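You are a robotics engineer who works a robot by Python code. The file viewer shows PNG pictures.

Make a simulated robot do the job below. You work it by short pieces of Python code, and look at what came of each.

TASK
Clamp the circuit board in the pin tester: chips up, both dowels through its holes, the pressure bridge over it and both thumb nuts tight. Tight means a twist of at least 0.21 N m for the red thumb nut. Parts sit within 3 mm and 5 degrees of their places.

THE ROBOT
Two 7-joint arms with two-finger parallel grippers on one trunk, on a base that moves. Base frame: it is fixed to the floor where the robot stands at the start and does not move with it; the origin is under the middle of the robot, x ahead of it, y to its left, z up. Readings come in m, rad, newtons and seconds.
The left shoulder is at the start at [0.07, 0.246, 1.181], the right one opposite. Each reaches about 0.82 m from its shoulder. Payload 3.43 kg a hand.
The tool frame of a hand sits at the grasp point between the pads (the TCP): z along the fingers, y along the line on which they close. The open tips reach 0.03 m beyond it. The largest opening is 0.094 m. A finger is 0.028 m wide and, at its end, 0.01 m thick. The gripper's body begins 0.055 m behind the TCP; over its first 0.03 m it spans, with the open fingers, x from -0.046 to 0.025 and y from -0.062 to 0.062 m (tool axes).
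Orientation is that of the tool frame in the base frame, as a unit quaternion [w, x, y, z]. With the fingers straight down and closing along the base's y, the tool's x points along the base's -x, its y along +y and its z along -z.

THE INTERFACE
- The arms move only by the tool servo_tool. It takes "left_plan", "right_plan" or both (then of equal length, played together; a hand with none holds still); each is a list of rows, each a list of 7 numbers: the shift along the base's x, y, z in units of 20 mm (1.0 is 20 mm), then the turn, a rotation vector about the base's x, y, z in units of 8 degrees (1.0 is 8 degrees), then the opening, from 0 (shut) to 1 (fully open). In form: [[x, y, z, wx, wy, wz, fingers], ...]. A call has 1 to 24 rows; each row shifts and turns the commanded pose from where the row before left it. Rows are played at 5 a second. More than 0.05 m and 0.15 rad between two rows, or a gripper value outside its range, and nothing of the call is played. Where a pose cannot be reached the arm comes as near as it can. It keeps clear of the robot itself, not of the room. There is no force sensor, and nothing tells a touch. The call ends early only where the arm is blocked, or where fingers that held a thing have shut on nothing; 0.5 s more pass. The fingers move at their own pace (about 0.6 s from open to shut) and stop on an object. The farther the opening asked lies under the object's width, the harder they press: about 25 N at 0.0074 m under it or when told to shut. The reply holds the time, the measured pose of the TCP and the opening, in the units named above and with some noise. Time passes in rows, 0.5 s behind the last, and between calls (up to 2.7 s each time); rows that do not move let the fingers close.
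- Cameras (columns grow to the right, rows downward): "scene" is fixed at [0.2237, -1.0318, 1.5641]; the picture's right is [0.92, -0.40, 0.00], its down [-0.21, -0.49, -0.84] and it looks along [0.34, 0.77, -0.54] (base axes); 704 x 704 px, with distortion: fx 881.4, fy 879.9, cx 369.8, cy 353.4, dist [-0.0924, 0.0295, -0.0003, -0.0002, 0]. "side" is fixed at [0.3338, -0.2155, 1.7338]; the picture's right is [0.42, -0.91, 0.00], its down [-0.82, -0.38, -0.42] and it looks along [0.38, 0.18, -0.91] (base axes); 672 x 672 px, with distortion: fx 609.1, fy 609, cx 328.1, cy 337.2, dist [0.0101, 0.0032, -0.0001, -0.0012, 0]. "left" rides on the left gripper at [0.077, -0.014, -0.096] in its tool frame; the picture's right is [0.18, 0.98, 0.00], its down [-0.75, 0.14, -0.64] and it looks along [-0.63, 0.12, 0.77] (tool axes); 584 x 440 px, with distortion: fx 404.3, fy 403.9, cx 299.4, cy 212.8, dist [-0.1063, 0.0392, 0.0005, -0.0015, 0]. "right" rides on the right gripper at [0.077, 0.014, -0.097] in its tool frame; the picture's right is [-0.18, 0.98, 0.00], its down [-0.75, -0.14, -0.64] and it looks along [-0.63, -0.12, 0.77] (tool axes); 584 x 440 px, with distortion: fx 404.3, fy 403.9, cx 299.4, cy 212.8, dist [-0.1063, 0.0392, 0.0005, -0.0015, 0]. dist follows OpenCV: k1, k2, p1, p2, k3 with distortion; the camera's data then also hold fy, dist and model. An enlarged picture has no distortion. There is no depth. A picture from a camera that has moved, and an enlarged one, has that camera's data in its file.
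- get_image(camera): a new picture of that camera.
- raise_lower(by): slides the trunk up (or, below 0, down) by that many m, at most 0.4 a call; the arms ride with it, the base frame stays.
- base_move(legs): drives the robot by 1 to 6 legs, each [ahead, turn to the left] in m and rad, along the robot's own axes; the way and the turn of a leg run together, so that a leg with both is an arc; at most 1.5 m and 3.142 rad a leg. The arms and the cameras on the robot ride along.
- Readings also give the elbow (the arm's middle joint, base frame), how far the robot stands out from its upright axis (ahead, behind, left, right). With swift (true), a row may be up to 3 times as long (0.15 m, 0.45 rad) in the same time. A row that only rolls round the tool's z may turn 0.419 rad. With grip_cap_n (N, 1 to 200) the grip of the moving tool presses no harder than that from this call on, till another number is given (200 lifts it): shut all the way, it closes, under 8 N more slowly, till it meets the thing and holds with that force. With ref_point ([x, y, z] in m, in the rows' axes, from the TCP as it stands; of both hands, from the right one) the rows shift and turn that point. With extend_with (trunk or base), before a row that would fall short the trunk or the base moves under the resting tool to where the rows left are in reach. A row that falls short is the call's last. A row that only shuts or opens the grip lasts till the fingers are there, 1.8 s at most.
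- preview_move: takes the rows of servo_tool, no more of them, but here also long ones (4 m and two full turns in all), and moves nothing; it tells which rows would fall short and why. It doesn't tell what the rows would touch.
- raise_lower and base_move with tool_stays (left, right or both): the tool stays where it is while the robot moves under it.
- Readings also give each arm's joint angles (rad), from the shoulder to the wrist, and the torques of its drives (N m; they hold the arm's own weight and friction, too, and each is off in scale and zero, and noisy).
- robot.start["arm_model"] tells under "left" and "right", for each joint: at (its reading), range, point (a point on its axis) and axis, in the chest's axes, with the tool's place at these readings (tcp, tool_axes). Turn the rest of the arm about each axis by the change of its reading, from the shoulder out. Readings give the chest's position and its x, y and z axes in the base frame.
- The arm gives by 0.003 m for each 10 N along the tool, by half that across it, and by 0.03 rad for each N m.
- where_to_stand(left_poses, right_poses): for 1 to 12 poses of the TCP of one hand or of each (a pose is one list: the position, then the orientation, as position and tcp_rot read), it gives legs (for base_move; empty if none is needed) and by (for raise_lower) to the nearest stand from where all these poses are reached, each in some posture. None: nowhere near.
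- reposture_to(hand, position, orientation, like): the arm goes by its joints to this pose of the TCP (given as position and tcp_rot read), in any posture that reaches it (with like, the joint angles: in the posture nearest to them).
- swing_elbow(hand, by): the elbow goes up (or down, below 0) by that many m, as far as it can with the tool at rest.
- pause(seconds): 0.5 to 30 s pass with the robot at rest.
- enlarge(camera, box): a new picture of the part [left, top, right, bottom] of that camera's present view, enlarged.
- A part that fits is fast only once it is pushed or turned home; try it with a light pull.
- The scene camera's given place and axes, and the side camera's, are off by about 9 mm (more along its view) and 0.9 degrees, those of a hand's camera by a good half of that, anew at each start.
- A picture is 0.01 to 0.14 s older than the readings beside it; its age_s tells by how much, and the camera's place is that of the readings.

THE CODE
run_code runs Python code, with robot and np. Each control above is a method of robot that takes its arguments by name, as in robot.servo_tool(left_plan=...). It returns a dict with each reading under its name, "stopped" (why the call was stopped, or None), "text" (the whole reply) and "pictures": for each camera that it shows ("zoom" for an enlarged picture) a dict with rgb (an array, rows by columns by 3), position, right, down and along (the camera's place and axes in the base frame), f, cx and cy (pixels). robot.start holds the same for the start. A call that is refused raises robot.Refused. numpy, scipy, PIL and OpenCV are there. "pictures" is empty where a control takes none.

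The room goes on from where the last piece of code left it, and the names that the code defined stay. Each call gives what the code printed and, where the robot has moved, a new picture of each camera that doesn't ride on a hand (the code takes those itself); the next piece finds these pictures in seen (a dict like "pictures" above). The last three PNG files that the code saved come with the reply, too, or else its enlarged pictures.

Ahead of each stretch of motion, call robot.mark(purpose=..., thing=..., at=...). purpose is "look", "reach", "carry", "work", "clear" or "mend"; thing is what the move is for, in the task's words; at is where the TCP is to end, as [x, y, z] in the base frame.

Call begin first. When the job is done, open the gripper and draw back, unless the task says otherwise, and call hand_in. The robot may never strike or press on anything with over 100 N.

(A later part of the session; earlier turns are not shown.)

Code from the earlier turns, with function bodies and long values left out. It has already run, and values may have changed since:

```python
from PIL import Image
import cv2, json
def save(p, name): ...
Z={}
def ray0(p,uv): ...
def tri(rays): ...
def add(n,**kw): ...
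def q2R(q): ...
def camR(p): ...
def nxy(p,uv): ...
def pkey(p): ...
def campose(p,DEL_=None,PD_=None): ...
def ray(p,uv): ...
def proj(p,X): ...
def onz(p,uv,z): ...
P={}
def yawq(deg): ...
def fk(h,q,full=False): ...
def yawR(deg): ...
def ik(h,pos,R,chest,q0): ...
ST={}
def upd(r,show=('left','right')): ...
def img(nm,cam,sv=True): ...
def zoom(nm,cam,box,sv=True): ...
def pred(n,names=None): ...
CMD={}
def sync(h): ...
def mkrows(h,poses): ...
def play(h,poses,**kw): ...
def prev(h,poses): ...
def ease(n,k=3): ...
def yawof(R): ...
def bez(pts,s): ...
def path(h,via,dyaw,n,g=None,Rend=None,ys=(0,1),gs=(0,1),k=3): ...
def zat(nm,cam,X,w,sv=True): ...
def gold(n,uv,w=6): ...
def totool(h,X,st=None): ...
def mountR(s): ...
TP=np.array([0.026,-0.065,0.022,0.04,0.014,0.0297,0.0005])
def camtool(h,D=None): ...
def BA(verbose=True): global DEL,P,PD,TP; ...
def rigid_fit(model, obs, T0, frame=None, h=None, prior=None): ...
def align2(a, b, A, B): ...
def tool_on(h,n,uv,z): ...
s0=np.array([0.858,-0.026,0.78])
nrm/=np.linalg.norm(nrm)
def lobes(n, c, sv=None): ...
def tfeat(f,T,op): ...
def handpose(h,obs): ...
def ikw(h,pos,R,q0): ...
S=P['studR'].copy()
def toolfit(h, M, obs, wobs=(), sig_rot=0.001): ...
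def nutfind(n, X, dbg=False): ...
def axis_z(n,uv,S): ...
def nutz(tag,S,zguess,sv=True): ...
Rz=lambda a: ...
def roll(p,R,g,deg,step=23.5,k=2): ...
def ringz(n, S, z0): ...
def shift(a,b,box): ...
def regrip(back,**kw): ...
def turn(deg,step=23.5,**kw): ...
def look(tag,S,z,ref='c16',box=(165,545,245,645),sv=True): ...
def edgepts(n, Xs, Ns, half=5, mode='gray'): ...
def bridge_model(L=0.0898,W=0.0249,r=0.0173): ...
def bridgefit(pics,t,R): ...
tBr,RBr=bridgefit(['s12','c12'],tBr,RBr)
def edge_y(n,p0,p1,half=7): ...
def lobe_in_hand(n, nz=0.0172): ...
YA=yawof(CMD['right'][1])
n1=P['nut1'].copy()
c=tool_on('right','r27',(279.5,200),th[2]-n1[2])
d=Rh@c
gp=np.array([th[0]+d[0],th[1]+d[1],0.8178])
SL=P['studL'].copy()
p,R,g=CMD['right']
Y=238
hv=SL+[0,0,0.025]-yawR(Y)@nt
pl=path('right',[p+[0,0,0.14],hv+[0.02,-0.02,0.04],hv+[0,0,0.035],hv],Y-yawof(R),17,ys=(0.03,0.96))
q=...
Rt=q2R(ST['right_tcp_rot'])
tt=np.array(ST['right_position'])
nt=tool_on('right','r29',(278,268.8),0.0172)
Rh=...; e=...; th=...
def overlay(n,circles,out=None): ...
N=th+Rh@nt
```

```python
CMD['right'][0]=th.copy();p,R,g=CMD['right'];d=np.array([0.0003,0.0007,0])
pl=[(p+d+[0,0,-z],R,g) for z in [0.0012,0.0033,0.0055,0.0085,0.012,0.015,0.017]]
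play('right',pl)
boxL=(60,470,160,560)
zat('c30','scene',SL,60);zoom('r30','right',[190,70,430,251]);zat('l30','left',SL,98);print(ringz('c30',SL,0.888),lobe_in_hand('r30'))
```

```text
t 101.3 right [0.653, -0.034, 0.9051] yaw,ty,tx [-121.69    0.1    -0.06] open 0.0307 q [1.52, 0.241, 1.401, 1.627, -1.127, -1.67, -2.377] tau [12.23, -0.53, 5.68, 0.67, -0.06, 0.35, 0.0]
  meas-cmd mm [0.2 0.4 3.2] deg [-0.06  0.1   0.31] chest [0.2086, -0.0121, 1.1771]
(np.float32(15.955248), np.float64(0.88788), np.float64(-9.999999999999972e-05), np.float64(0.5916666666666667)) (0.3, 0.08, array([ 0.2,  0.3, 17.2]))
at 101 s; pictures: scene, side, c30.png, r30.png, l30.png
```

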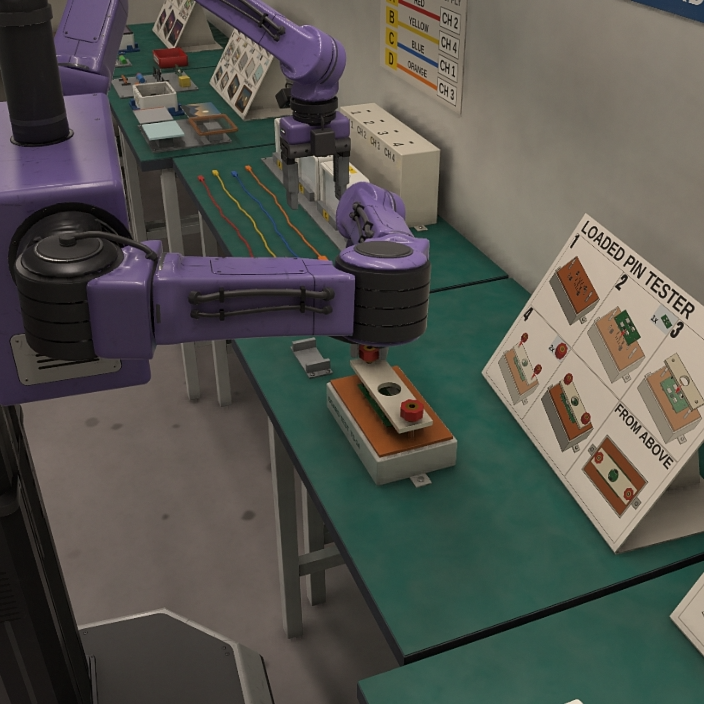

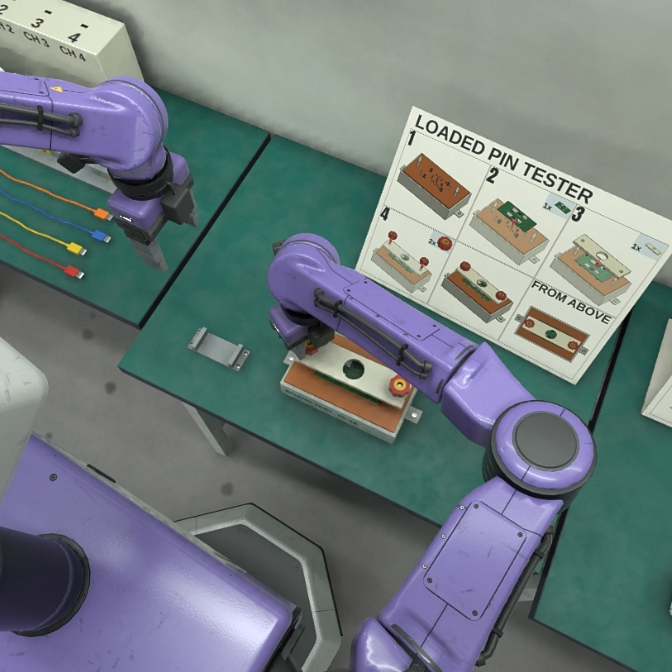

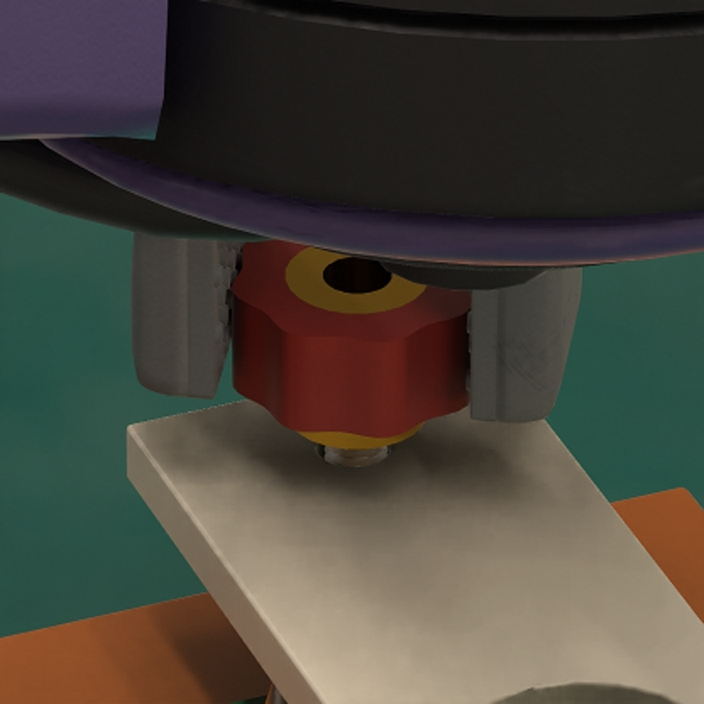

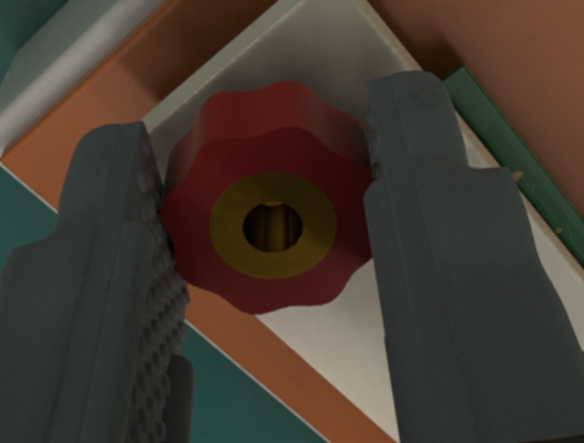

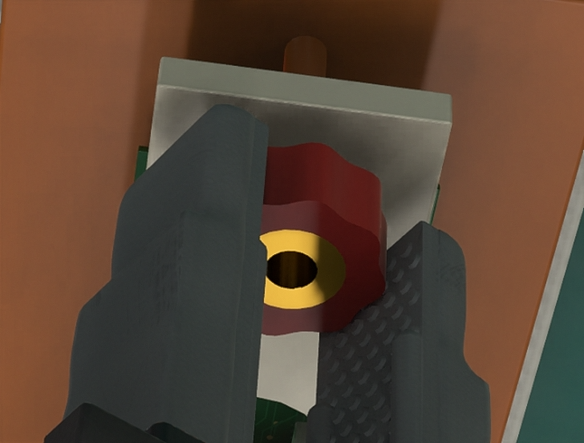

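```python
robot.mark(purpose='work',thing='thumb nut',at=[float(SL[0]),float(SL[1]),0.9])
def lookL(tag,z,sv=False):
    zat('c'+tag,'scene',SL,60,sv);zoom('r'+tag,'right',[190,70,430,251],sv);s=ringz('c'+tag,SL,z)
    print('  nut top',round(s[1],5),'score',round(s[0],1),'edge',edge_y('c'+tag,(131,483),(170,538)),'lobe',lobe_in_hand('r'+tag));return s[1],s[0]
print(edge_y('c30',(131,483),(170,538)))
p,R,g=CMD['right'];prev('right',roll(p,R,g,-315))
z=0.88788
r=turn(315);z-=0.00109;zz,sc=lookL('31',z);assert r['stopped'] is None and abs(zz-z)<0.0004
for i in (32,33,34):
    r=regrip(315,**({'grip_cap_n':14} if i==34 else {}));assert r['stopped'] is None and 0.029<ST['right_opening']<0.033
    r=turn(315);z-=0.00109;zz,sc=lookL(str(i),z,sv=(i==34));assert r['stopped'] is None and abs(zz-z)<0.0004
```

```text
-0.51
15 rows max step 0.0 0.40724349213201105
every row is in reach
t 104.9 right [0.6529, -0.0342, 0.9038] yaw,ty,tx [-76.6    0.18   0.14] open 0.0307 q [2.251, -0.25, 0.609, 1.628, -0.288, -0.822, 2.407] tau [11.95, 5.39, 1.43, -5.44, -0.19, 0.01, 0.09]
  meas-cmd mm [0.1 0.2 1.9] deg [0.14 0.18 0.4 ] chest [0.2087, -0.0117, 1.1774]
  nut top 0.88683 score 16.3 edge -0.5 lobe (-0.1, 0.04, array([ 0.2,  0.3, 17.2]))
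t 109.2 right [0.6537, -0.0341, 0.9019] yaw,ty,tx [-121.69    0.26   -0.01] open 0.0308 q [1.506, 0.243, 1.403, 1.623, -1.133, -1.669, -2.382] tau [15.01, -0.01, 8.87, -1.06, -0.5, -0.23, -0.05]
  meas-cmd mm [0.9 0.3 0. ] deg [-0.01  0.26  0.31] chest [0.2094, -0.0128, 1.1771]
t 112.9 right [0.6539, -0.0336, 0.9003] yaw,ty,tx [-76.93   0.25   0.05] open 0.0308 q [2.232, -0.23, 0.625, 1.627, -0.335, -0.834, 2.449] tau [14.63, 6.73, 2.79, -7.06, -0.28, 0.15, 0.07]
  meas-cmd mm [ 1.1  0.8 -1.6] deg [0.05 0.25 0.07] chest [0.2101, -0.0132, 1.175]
  nut top 0.88574 score 16.3 edge -0.5 lobe (-0.3, 0.04, array([-1.2, -0. , 17.2]))
t 117.4 right [0.6515, -0.0345, 0.9014] yaw,ty,tx [-121.85    0.06    0.1 ] open 0.0308 q [1.494, 0.244, 1.407, 1.625, -1.154, -1.665, -2.379] tau [14.67, 0.47, 9.18, 0.57, -0.16, 0.05, 0.0]
  meas-cmd mm [-1.3 -0.1 -0.5] deg [0.1  0.06 0.15] chest [0.2094, -0.0128, 1.1816]
t 121.1 right [0.6536, -0.0342, 0.8999] yaw,ty,tx [-76.93   0.09   0.07] open 0.0308 q [2.222, -0.243, 0.616, 1.621, -0.335, -0.82, 2.443] tau [15.35, 6.13, 2.21, -6.94, -0.17, 0.07, 0.03]
  meas-cmd mm [ 0.8  0.2 -2. ] deg [0.07 0.09 0.07] chest [0.2092, -0.0127, 1.1816]
  nut top 0.88465 score 16.4 edge -0.5 lobe (-0.2, 0.05, array([-1. ,  0.1, 17.2]))
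t 126.0 right [0.6534, -0.0342, 0.902] yaw,ty,tx [-121.69    0.26   -0.01] open 0.031 q [1.496, 0.243, 1.405, 1.621, -1.148, -1.667, -2.381] tau [15.4, -0.16, 8.87, -0.02, -0.19, -0.08, -0.01]
  meas-cmd mm [0.6 0.2 0.1] deg [-0.01  0.26  0.31] chest [0.2093, -0.0127, 1.1814]
t 129.6 right [0.6533, -0.0336, 0.9011] yaw,ty,tx [-76.93   0.27   0.21] open 0.031 q [2.21, -0.225, 0.628, 1.621, -0.363, -0.831, 2.463] tau [15.6, 5.72, 2.94, -6.96, -0.11, 0.12, 0.07]
  meas-cmd mm [ 0.5  0.8 -0.8] deg [0.21 0.27 0.07] chest [0.2093, -0.0128, 1.1814]
  nut top 0.88356 score 16.3 edge -0.5 lobe (-0.2, 0.04, array([-0.3,  0.2, 17.2]))
at 130 s; pictures: scene, side, c34.png, r34.png
```

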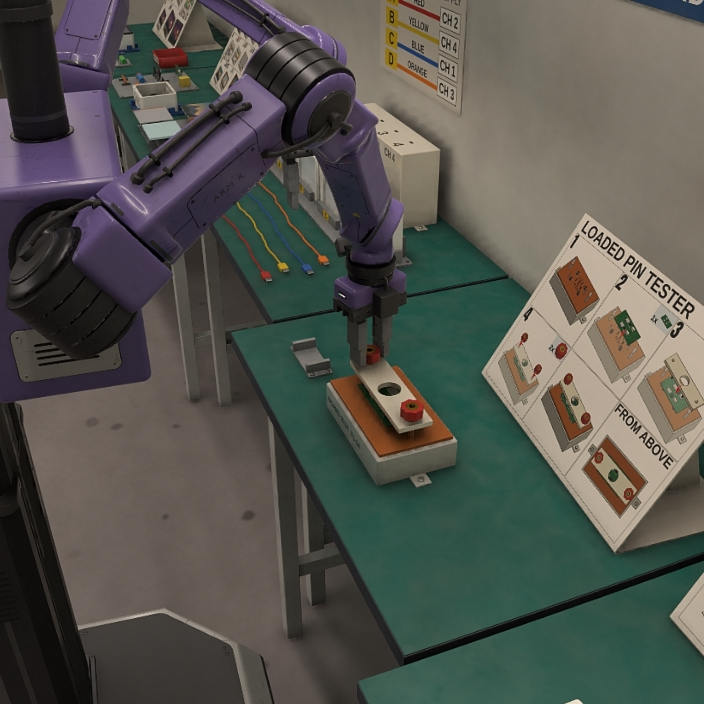

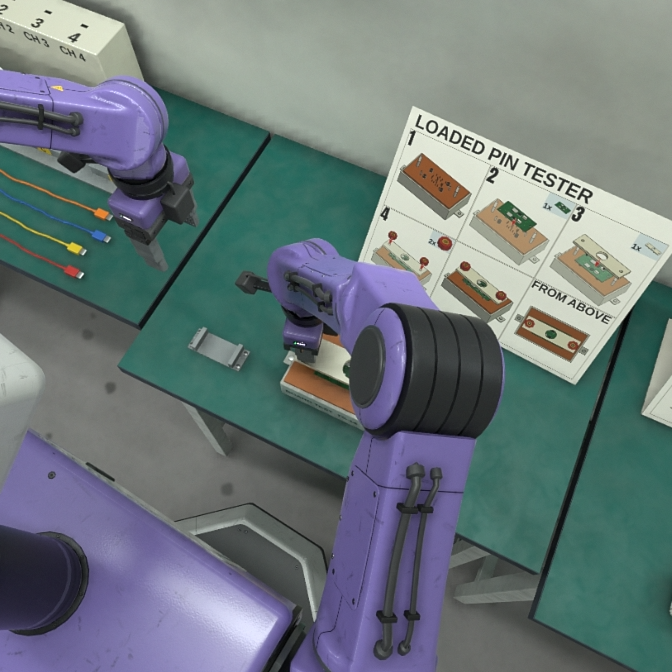

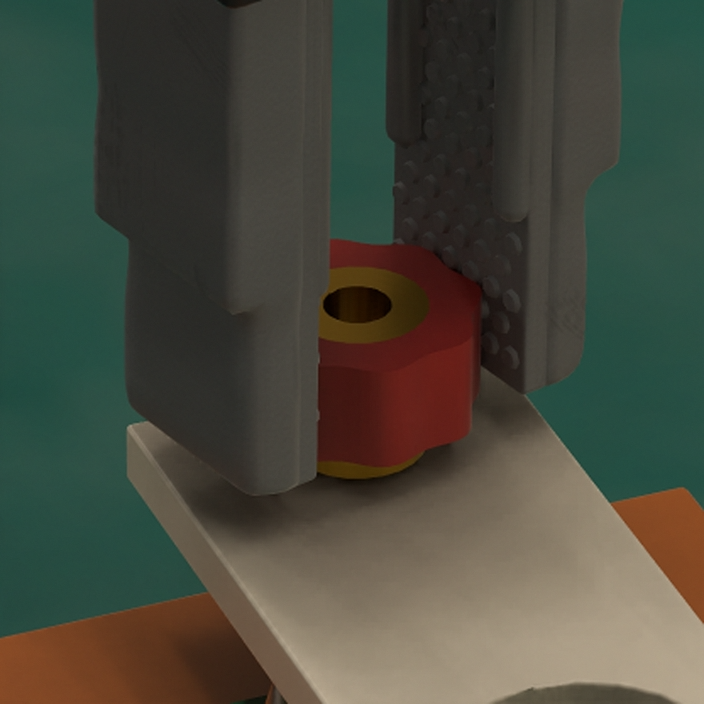

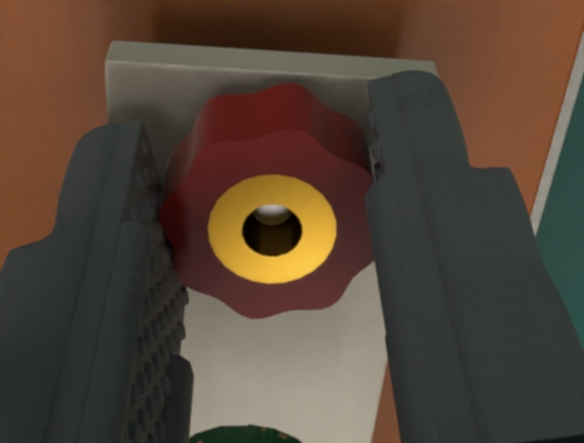

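```python
r=regrip(315);assert r['stopped'] is None and 0.029<ST['right_opening']<0.033
p,R,g=CMD['right']
pl=[(p,Rz(-a)@R,g) for a in [9,30,53,76,99,122,143,159,171,180,185]]
play('right',pl);lookL('35',0.883,True)
```

```text
t 134.5 right [0.6542, -0.0336, 0.8999] yaw,ty,tx [-121.59    0.1    -0.06] open 0.031 q [1.468, 0.244, 1.426, 1.621, -1.168, -1.688, -2.374] tau [15.12, -0.58, 8.61, 0.51, -0.06, -0.01, 0.05]
  meas-cmd mm [ 1.4  0.8 -2. ] deg [-0.06  0.1   0.41] chest [0.2097, -0.0109, 1.183]
t 137.7 right [0.6519, -0.0335, 0.9002] yaw,ty,tx [53.08  0.05 -0.15] open 0.031 q [1.883, 0.089, 0.988, 1.625, -0.906, -1.21, 0.637] tau [16.43, 2.45, 8.42, -3.24, -0.01, 0.02, 0.1]
  meas-cmd mm [-0.9  0.9 -1.7] deg [-0.15  0.05  0.08] chest [0.2102, -0.0118, 1.1813]
  nut top 0.88292 score 25.8 edge 0.26 lobe (-0.4, 0.03, array([ 0.4,  0.3, 17.2]))
at 138 s; pictures: scene, side, c35.png, r35.png
```

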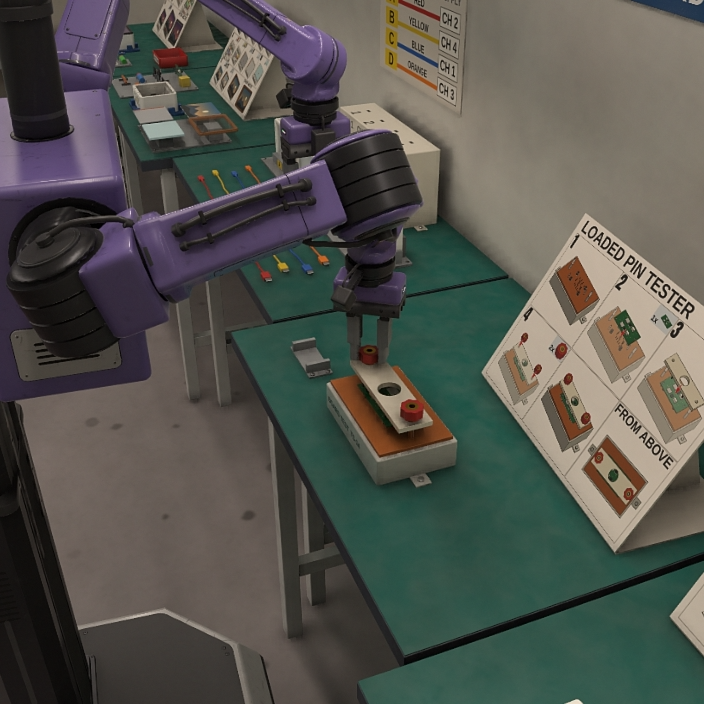

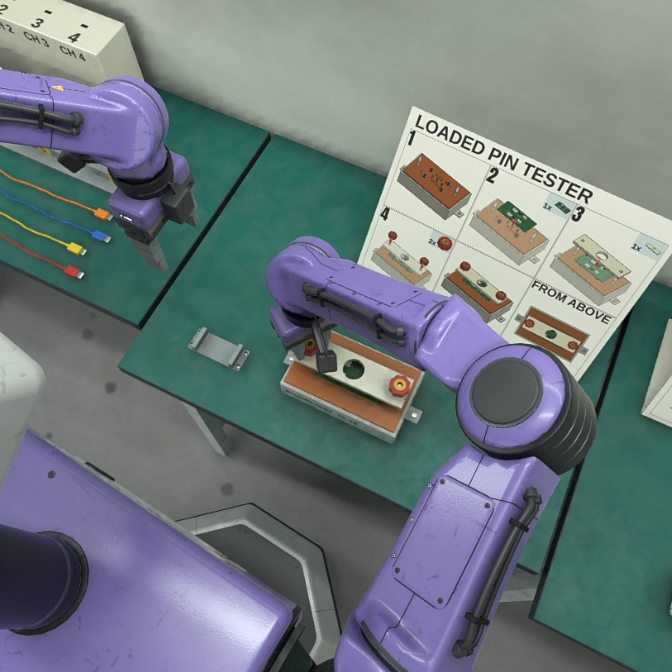

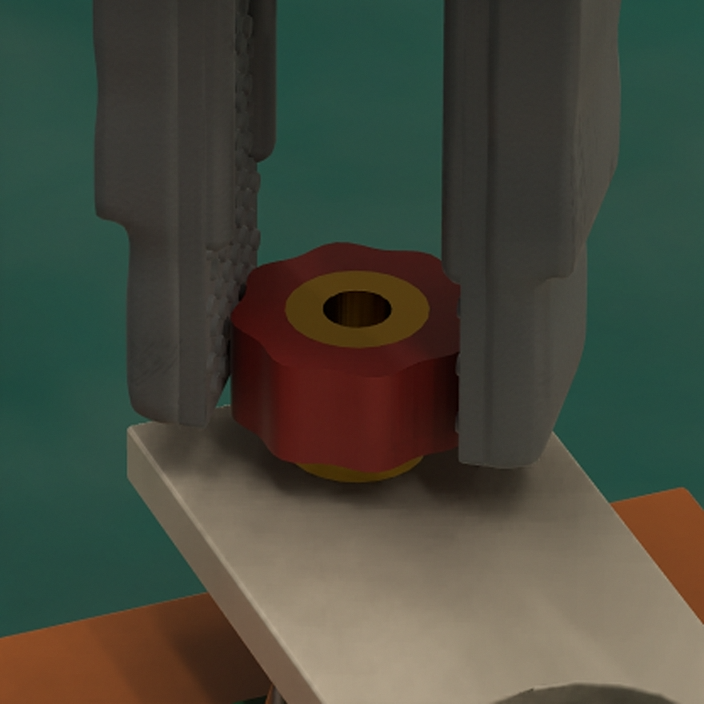

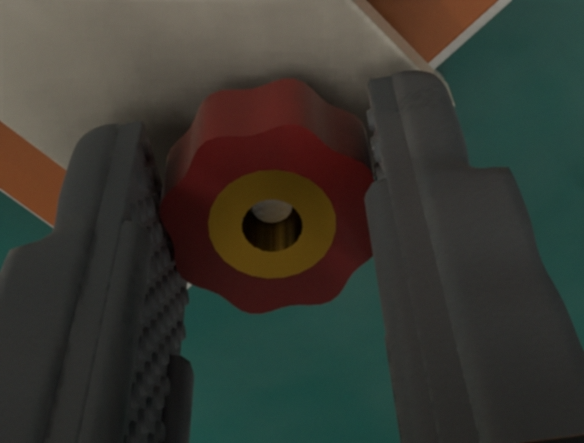

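```python
for i in range(3):
    r=turn(35,13);lookL('36_%d'%i,0.8828,sv=False);lb=lobe_in_hand('r36_%d'%i)[0]
    if ST['right_joint torques'][6]>0.19 or abs(lb)>2.5 or r['stopped']:break
save(Z['c36_%d'%i],'c36.png');save(Z['r36_%d'%i],'r36.png');zat('c36w','scene',[0.651,-0.109,0.86],130);
```

```text
t 139.3 right [0.6539, -0.0337, 0.9016] yaw,ty,tx [18.53  0.   -0.  ] open 0.0287 q [1.97, 0.03, 0.901, 1.625, -0.812, -1.112, 1.166] tau [15.29, 3.1, 6.0, -3.75, 0.18, -0.36, 0.29]
  meas-cmd mm [ 1.1  0.7 -0.3] deg [-0.   -0.    0.53] chest [0.2096, -0.0121, 1.1801]
  nut top 0.88296 score 16.4 edge 0.48 lobe (21.7, 0.1, array([ 1.9,  0.4, 17.2]))
at 139 s; pictures: scene, side, c36.png, r36.png, c36w.png
```

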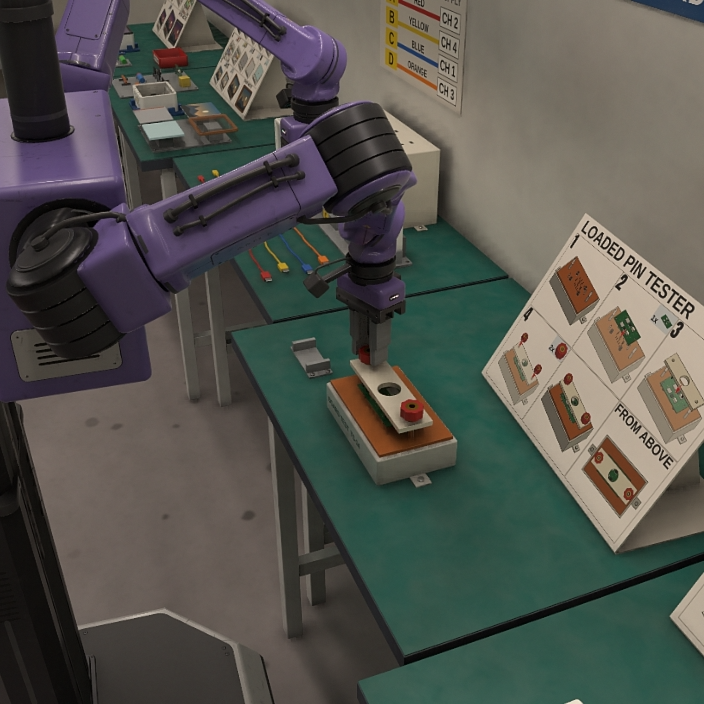

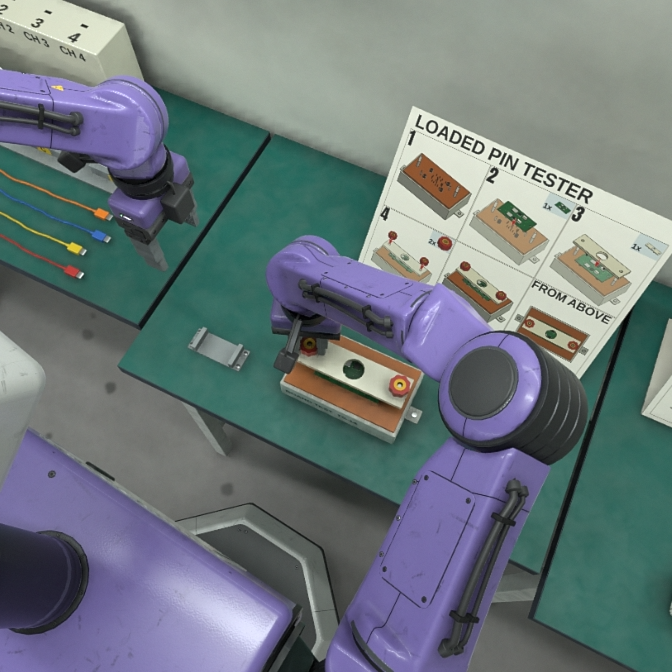

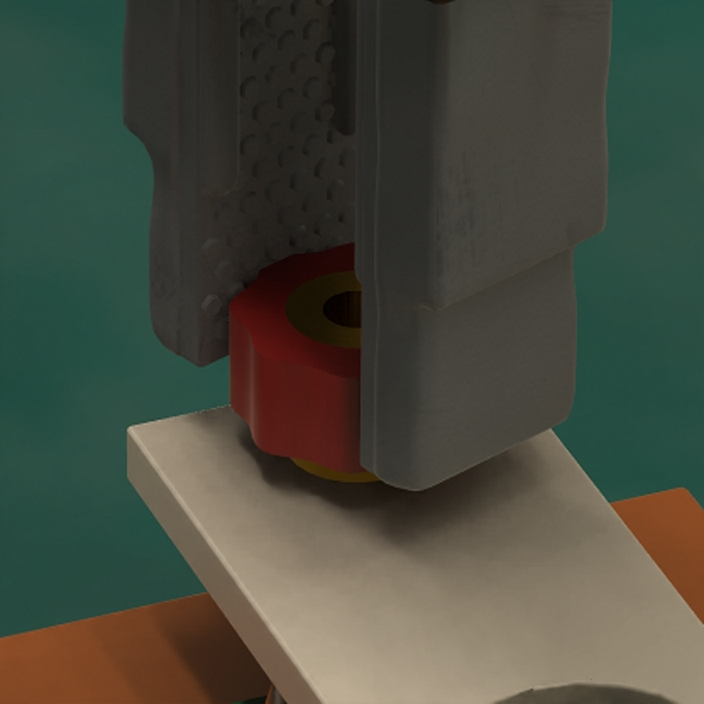

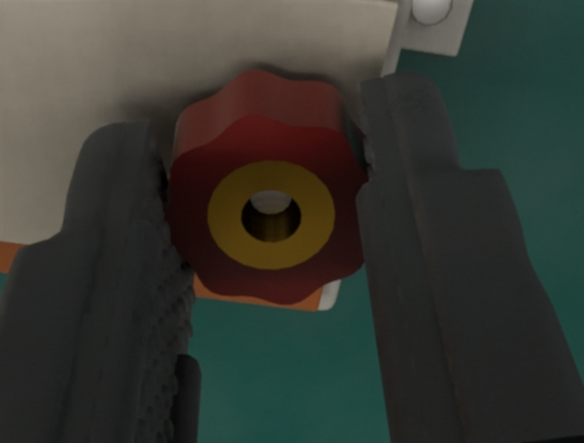

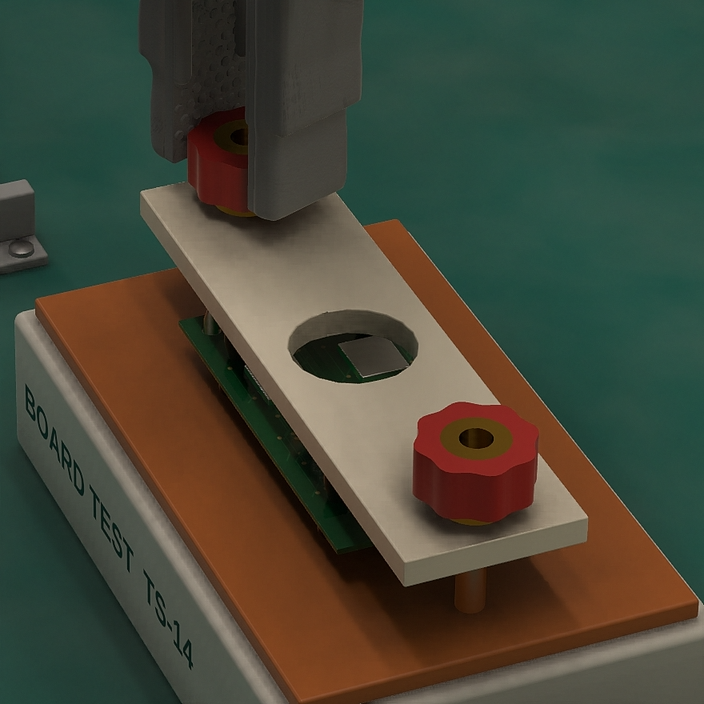

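```python
r=turn(8,4);lookL('37',0.8828,sv=True)
```

```text
t 140.2 right [0.6538, -0.0338, 0.9016] yaw,ty,tx [11.02  0.23 -0.02] open 0.0286 q [1.993, 0.01, 0.874, 1.621, -0.78, -1.084, 1.269] tau [15.99, 3.22, 6.49, -4.44, 0.17, 0.25, 0.42]
  meas-cmd mm [ 1.   0.6 -0.3] deg [-0.02  0.23  1.02] chest [0.2093, -0.0125, 1.1802]
  nut top 0.88296 score 14.2 edge 0.5 lobe (21.5, 0.19, array([ 1.8,  0.4, 17.2]))
at 140 s; pictures: scene, side, c37.png, r37.png
```

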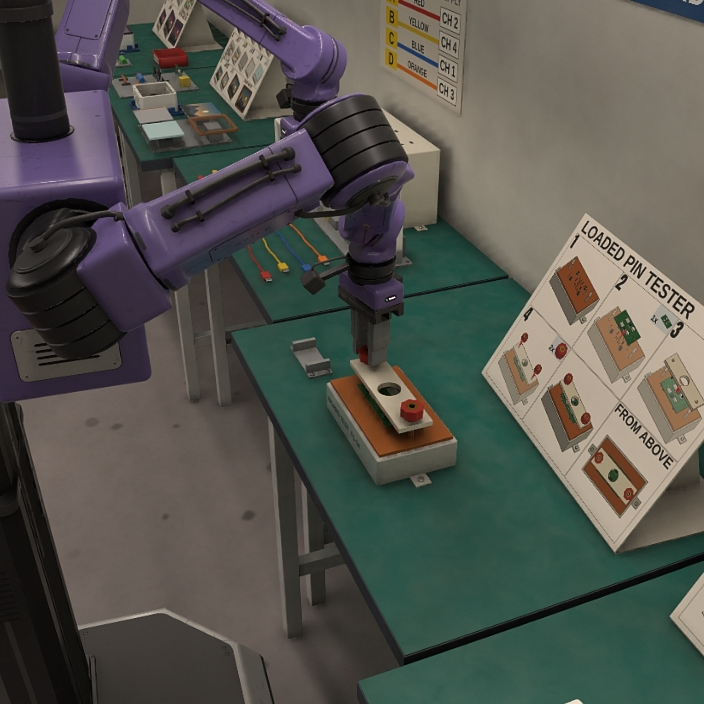

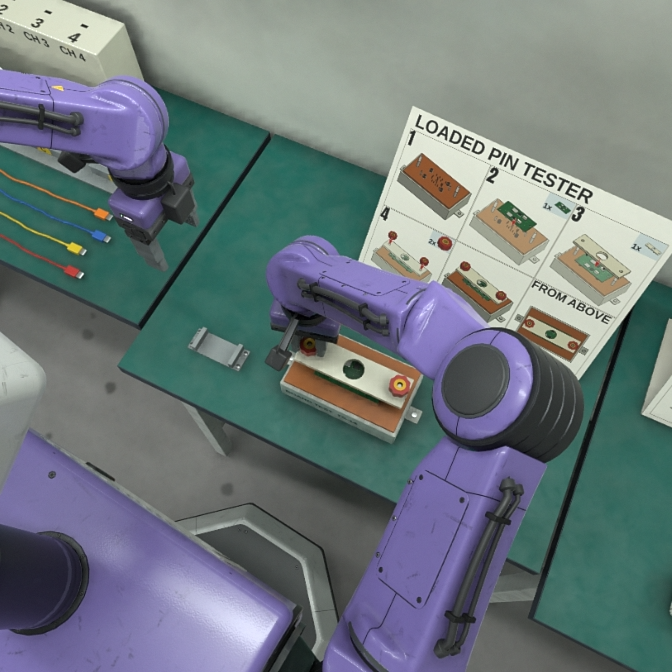

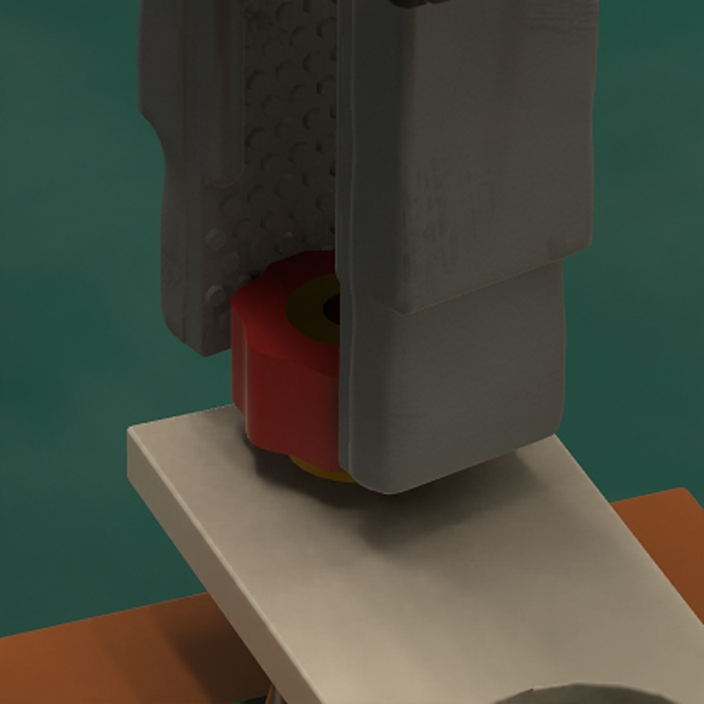

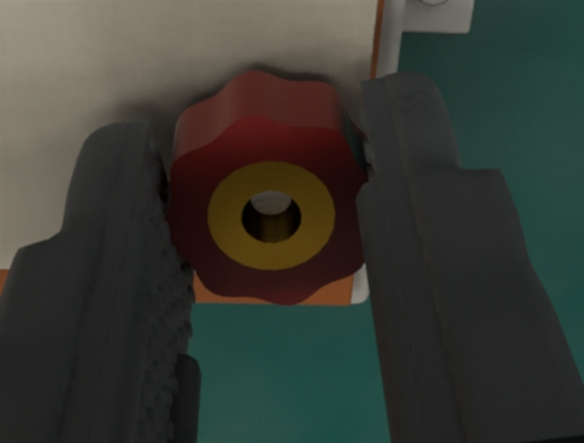

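```python
p,R,g=CMD['right'];YB=yawof(R)+1.0
robot.mark(purpose='clear',thing='thumb nut',at=(p+[0,0,0.02]).tolist())
play('right',[(p,R,0.48)]+[(p+[0,0,z],R,0.48) for z in(0.007,0.02)])
CMD['right'][0]=CMD['right'][0]+[0.0006,0.0004,-0.0003]
zat('c38n','scene',S,60,False);lb=lobes('c38n',np.array([S[0],S[1],0.88296]));print(lb,YA)
p,R,g=CMD['right'];gp=np.array([S[0],S[1],0.9005]);Yg=lb['lobe']+45 if lb['lobe']<10 else lb['lobe']
assert np.linalg.norm(lb['dc'])<0.001
pl=path('right',[p+[0,-0.01,0.025],gp+[0,0.02,0.06],gp+[0,0,0.05],gp],Yg-yawof(R),11,ys=(0,0.8));pl+=[(gp,pl[-1][1],0.2)]
for q,R_,g in pl:print(q,round(yawof(R_),1))
prev('right',pl)
```

```text
t 141.6 right [0.6528, -0.0351, 0.9217] yaw,ty,tx [ 9.98  0.11 -0.01] open 0.0447 q [2.025, 0.035, 0.904, 1.639, -0.752, -1.127, 1.293] tau [14.67, 3.28, 6.78, -3.46, 0.1, -0.06, 0.04]
  meas-cmd mm [ 0.  -0.7 -0.2] deg [-0.01  0.11 -0.02] chest [0.2091, -0.0126, 1.1804]
{'r': np.float64(0.013772222222222208), 'dc': array([ 0.0001, -0.0016]), 'amp': np.float64(0.00068971424458446), 'lobe': np.float64(-7.240381610089144), 'rms': np.float64(0.0015600298019896159)} 12.499999999999936
Traceback (most recent call last):
  File "code62", line 8, in <module>
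    assert np.linalg.norm(lb['dc'])<0.001
           ^^^^^^^^^^^^^^^^^^^^^^^^^^^^^^
AssertionError
at 142 s; pictures: scene, side, 247_zoom.png
```

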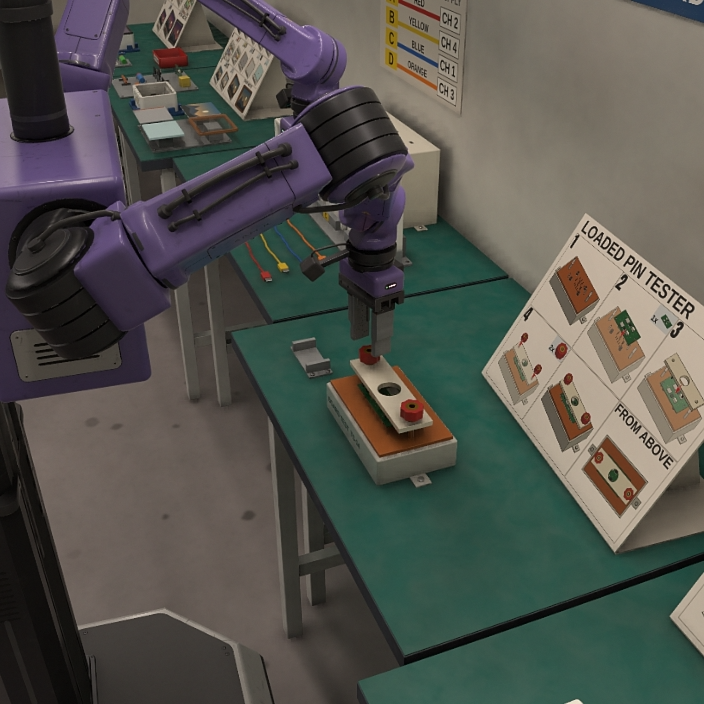

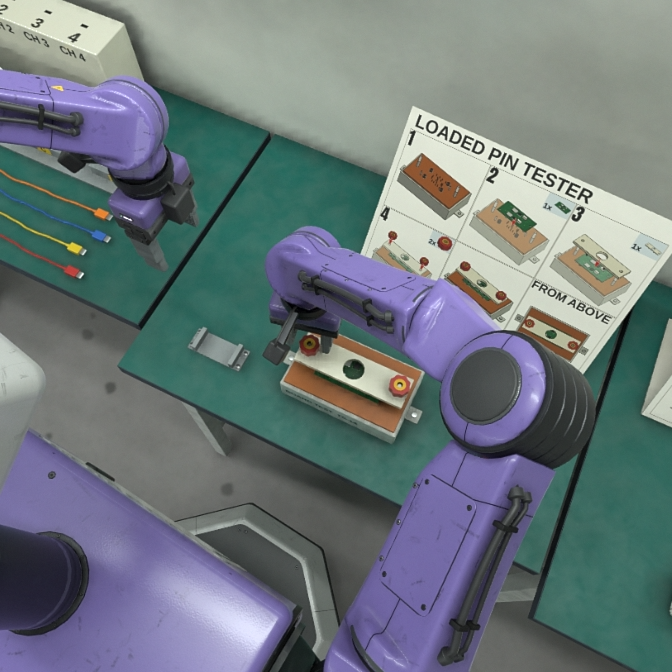

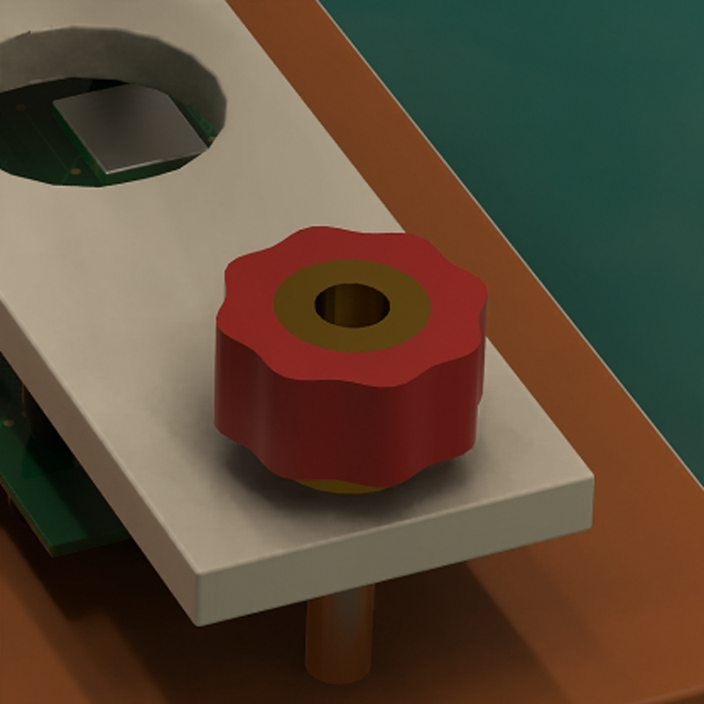

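```python
print(ringz('c38n',S,0.883))
CMD['right'][0]=CMD['right'][0]+[-0.0002,-0.0003,0]
p,R,g=CMD['right'];gp=np.array([S[0],S[1],0.9005]);Yg=35.0
pl=path('right',[p+[0,-0.01,0.02],gp+[0,0.02,0.055],gp+[0,0,0.05],gp],Yg-yawof(R),11,ys=(0,0.8));pl+=[(gp,pl[-1][1],0.2)]
for q,R_,g in pl:print(q,round(yawof(R_),1))
assert all(q[2]>0.921 or np.linalg.norm((q-gp)[:2])<0.004 for q,_,_ in pl)
robot.mark(purpose='reach',thing='thumb nut',at=gp.tolist())
r=play('right',pl);zoom('r39','right',[190,70,430,251]);print(lobe_in_hand('r39'))
assert r['stopped'] is None and 0.027<ST['right_opening']<0.033
robot.mark(purpose='work',thing='thumb nut',at=gp.tolist())
r=turn(12,5);zoom('r40','right',[190,70,430,251]);print(lobe_in_hand('r40'))
```

```text
(np.float32(29.894829), np.float64(0.88296), np.float64(0.00010000000000000037), np.float64(1.0))
[ 0.6531 -0.0378  0.9255] 10.9
[ 0.6528 -0.049   0.9313] 13.1
[ 0.6523 -0.0678  0.9371] 16.4
[ 0.6517 -0.0889  0.9414] 20.1
[ 0.651  -0.1102  0.9442] 23.8
[ 0.6504 -0.1317  0.9452] 27.5
[ 0.6498 -0.1531  0.9434] 31.1
[ 0.6493 -0.1728  0.9351] 34.8
[ 0.6491 -0.1824  0.9183] 35.0
[ 0.6491 -0.1839  0.9059] 35.0
[ 0.6491 -0.184   0.9005] 35.0
[ 0.6491 -0.184   0.9005] 35.0
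t 145.6 right [0.649, -0.1835, 0.902] yaw,ty,tx [35.17  0.03  0.11] open 0.0288 q [2.0, 0.497, 0.824, 1.88, -1.005, -1.141, 0.737] tau [13.66, -0.29, 6.69, -2.62, 0.04, -0.01, -0.04]
  meas-cmd mm [-0.1  0.5  1.5] deg [0.11 0.03 0.17] chest [0.2096, -0.0137, 1.181]
(22.4, 0.11, array([ 1. ,  0.3, 17.2]))
t 146.9 right [0.649, -0.1835, 0.9019] yaw,ty,tx [23.65  0.02  0.11] open 0.0288 q [2.035, 0.468, 0.782, 1.88, -0.981, -1.098, 0.915] tau [14.12, -0.14, 6.7, -2.53, 0.23, 0.25, 0.26]
  meas-cmd mm [-0.1  0.5  1.4] deg [0.11 0.02 0.65] chest [0.2097, -0.0138, 1.181]
(21.7, 0.12, array([ 1. ,  0.4, 17.2]))
at 147 s; pictures: scene, side, r39.png, r40.png
```

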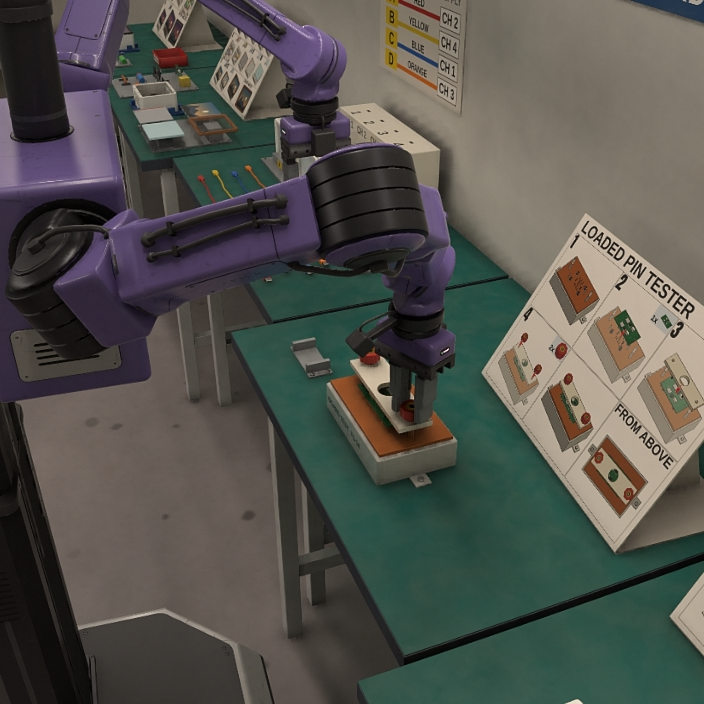

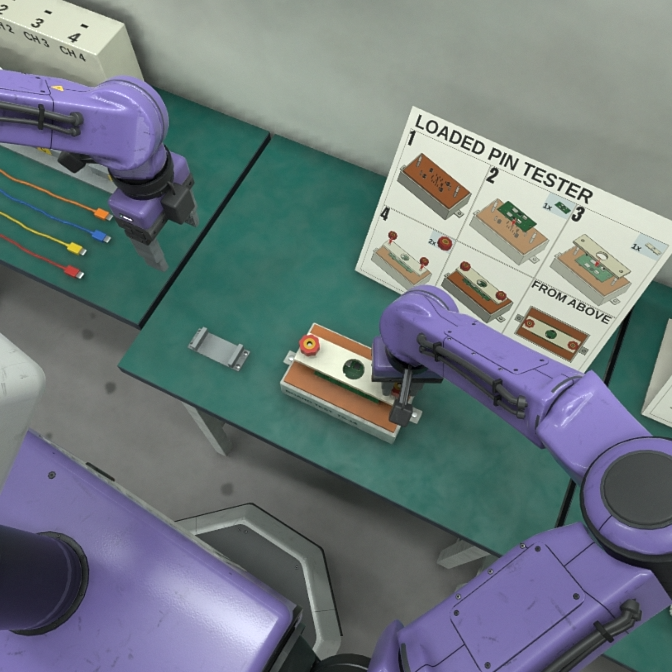

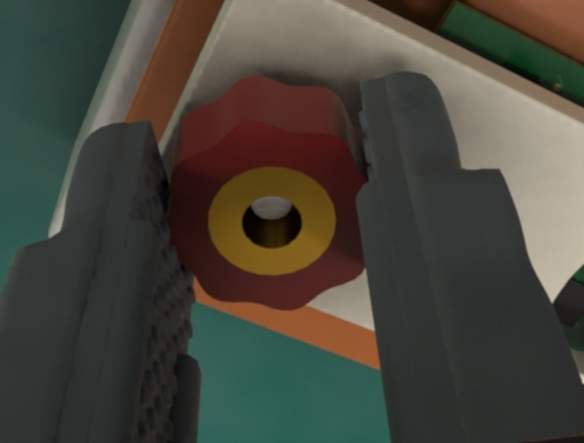

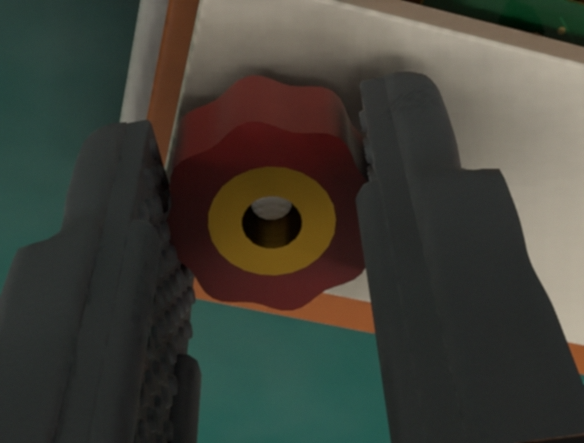

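```python
r=turn(8,4);zoom('r41','right',[190,70,430,251]);print(lobe_in_hand('r41'))
zat('c41','scene',SL,60);print(ringz('c41',SL,0.883),edge_y('c41',(131,483),(170,538)))
```

```text
t 147.9 right [0.649, -0.1835, 0.9019] yaw,ty,tx [15.74 -0.1   0.13] open 0.0288 q [2.049, 0.456, 0.764, 1.881, -0.97, -1.08, 1.04] tau [14.17, -0.29, 6.5, -2.67, 0.19, 0.23, 0.37]
  meas-cmd mm [-0.1  0.5  1.4] deg [ 0.13 -0.1   0.74] chest [0.2097, -0.0137, 1.1809]
(20.4, 0.13, array([ 1.1,  0.3, 17.2]))
(np.float32(23.672007), np.float64(0.88288), np.float64(3.2526065174565133e-19), np.float64(1.0)) 0.28
at 148 s; pictures: scene, side, r41.png, c41.png
```

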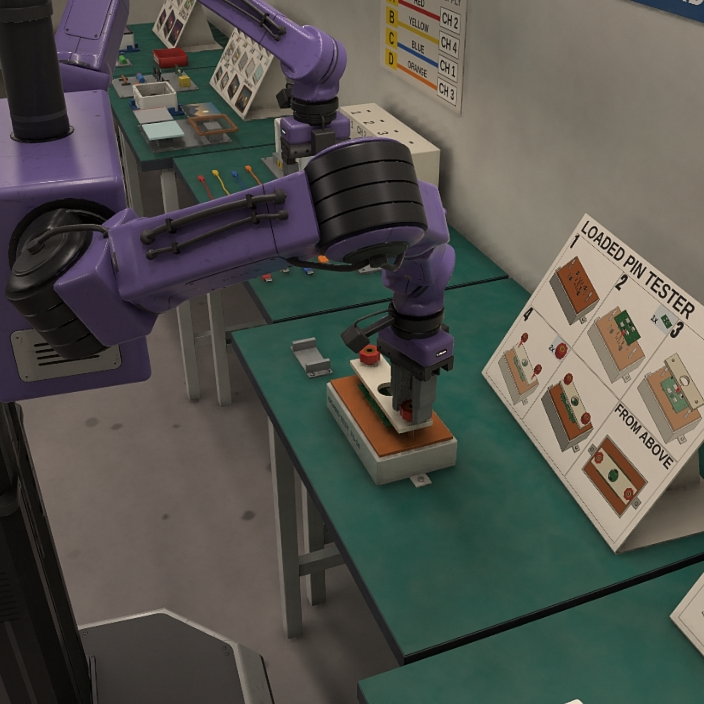

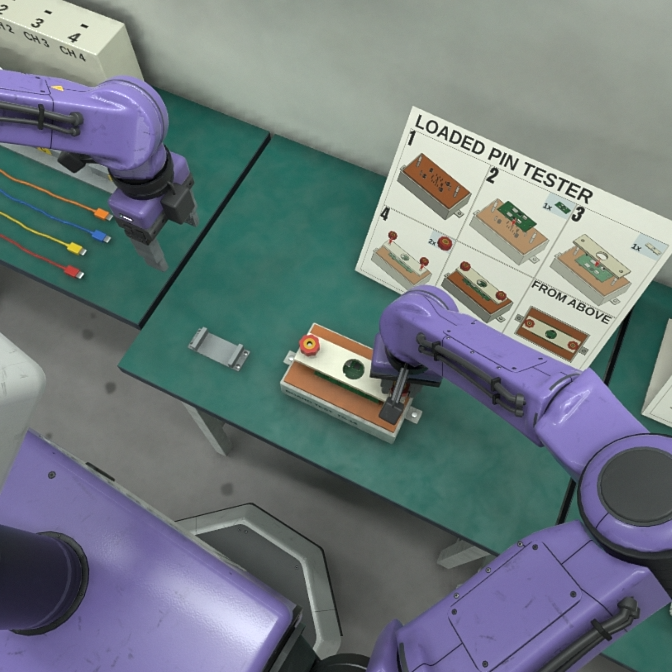

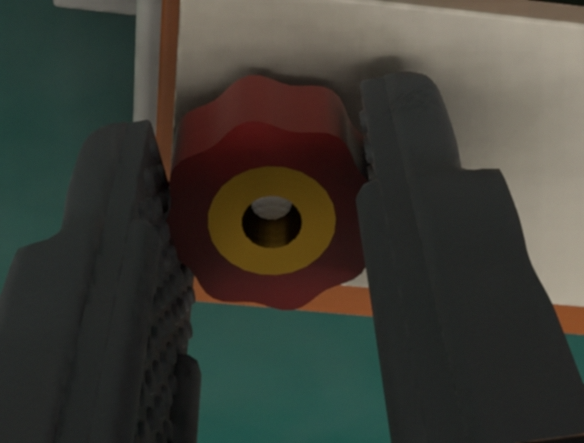

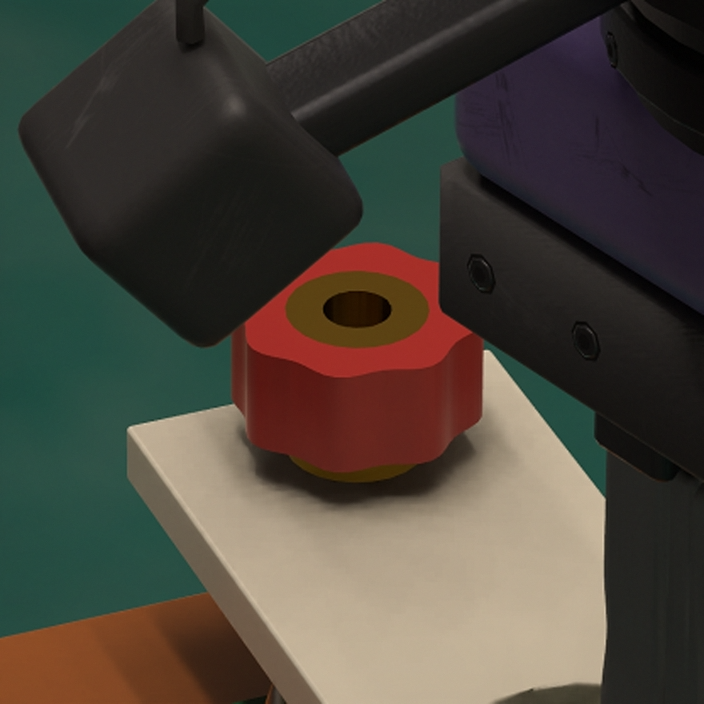

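```python
p,R,g=CMD['right'];end=np.array([0.61,-0.30,1.06])
robot.mark(purpose='clear',thing='thumb nut',at=end.tolist())
CMD['right'][2]=0.5
pl=[(p,R,0.5)]+path('right',[p+[0,0,0.07],p+[0,0,0.12],end],0,9,g=1.0,gs=(0.1,0.8))
play('right',pl)
zat('s42','side',[0.651,-0.109,0.86],150);zat('c42','scene',[0.651,-0.109,0.86],130);zat('c42d','scene',[0.64,-0.08,0.85],60)
def lobes2(n,c,a0,a1):
    a=Z[n]['rgb'].astype(np.float32);th=np.radians(np.arange(a0,a1,1.));rr=np.arange(0.0125,0.018,0.00005);o,C=campose(Z[n])
    X=c+np.stack([np.outer(np.cos(th),rr),np.outer(np.sin(th),rr),np.zeros((len(th),len(rr)))],-1);q=(X-o)@C
    s=cv2.remap(a[...,1]/(a[...,0]+1),(Z[n]['f']*q[...,0]/q[...,2]+Z[n]['cx']-0.5).astype(np.float32),(Z[n]['f']*q[...,1]/q[...,2]+Z[n]['cy']-0.5).astype(np.float32),cv2.INTER_LINEAR)
    r=rr[np.argmax(s>np.median(s[:,:15],1)[:,None]+0.11,1)];A=np.stack([np.ones_like(th),np.cos(th),np.sin(th),np.cos(8*th),np.sin(8*th)],1);k=np.linalg.lstsq(A,r,rcond=None)[0]
    return round(np.degrees(np.arctan2(k[4],k[3]))/8,1),round(np.std(A@k-r)*1000,2)
for nm,X in [('L',SL),('R',S)]:
    zat('s42'+nm,'side',X,60,False);zat('c42'+nm,'scene',X,60,False);c=np.array([X[0],X[1],0.8829]);print(nm,'lobe',lobes2('s42'+nm,c,-55,85),lobes2('c42'+nm,c,0,130),ringz('c42'+nm,X,0.883)[1])
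print('expected lobes L',11.0+1.0,'R',15.74+2.1)
bridgefit(['s42','c42'],tBr,RBr);
```

```text
t 150.7 right [0.611, -0.2997, 1.0586] yaw,ty,tx [15.29 -0.11  0.02] open 0.0938 q [2.529, 0.929, 0.698, 2.084, -0.665, -1.56, 0.93] tau [11.03, -3.83, 6.79, -3.73, 0.1, -0.09, 0.07]
  meas-cmd mm [ 1.   0.3 -1.4] deg [ 0.01 -0.11  0.29] chest [0.2101, -0.0118, 1.1815]
L lobe (np.float64(11.9), np.float64(0.05)) (np.float64(12.0), np.float64(0.03)) 0.88288
R lobe (np.float64(16.5), np.float64(0.04)) (np.float64(16.7), np.float64(0.04)) 0.88292
expected lobes L 12.0 R 17.84
bridge [ 0.6502 -0.1098  0.8629] yaw -91.42 z at holes [np.float64(0.86291), np.float64(0.86288)] roll 0.11 [0.0898 0.0249 0.0169] med res 0.25
at 151 s; pictures: scene, side, s42.png, c42.png, c42d.png
```

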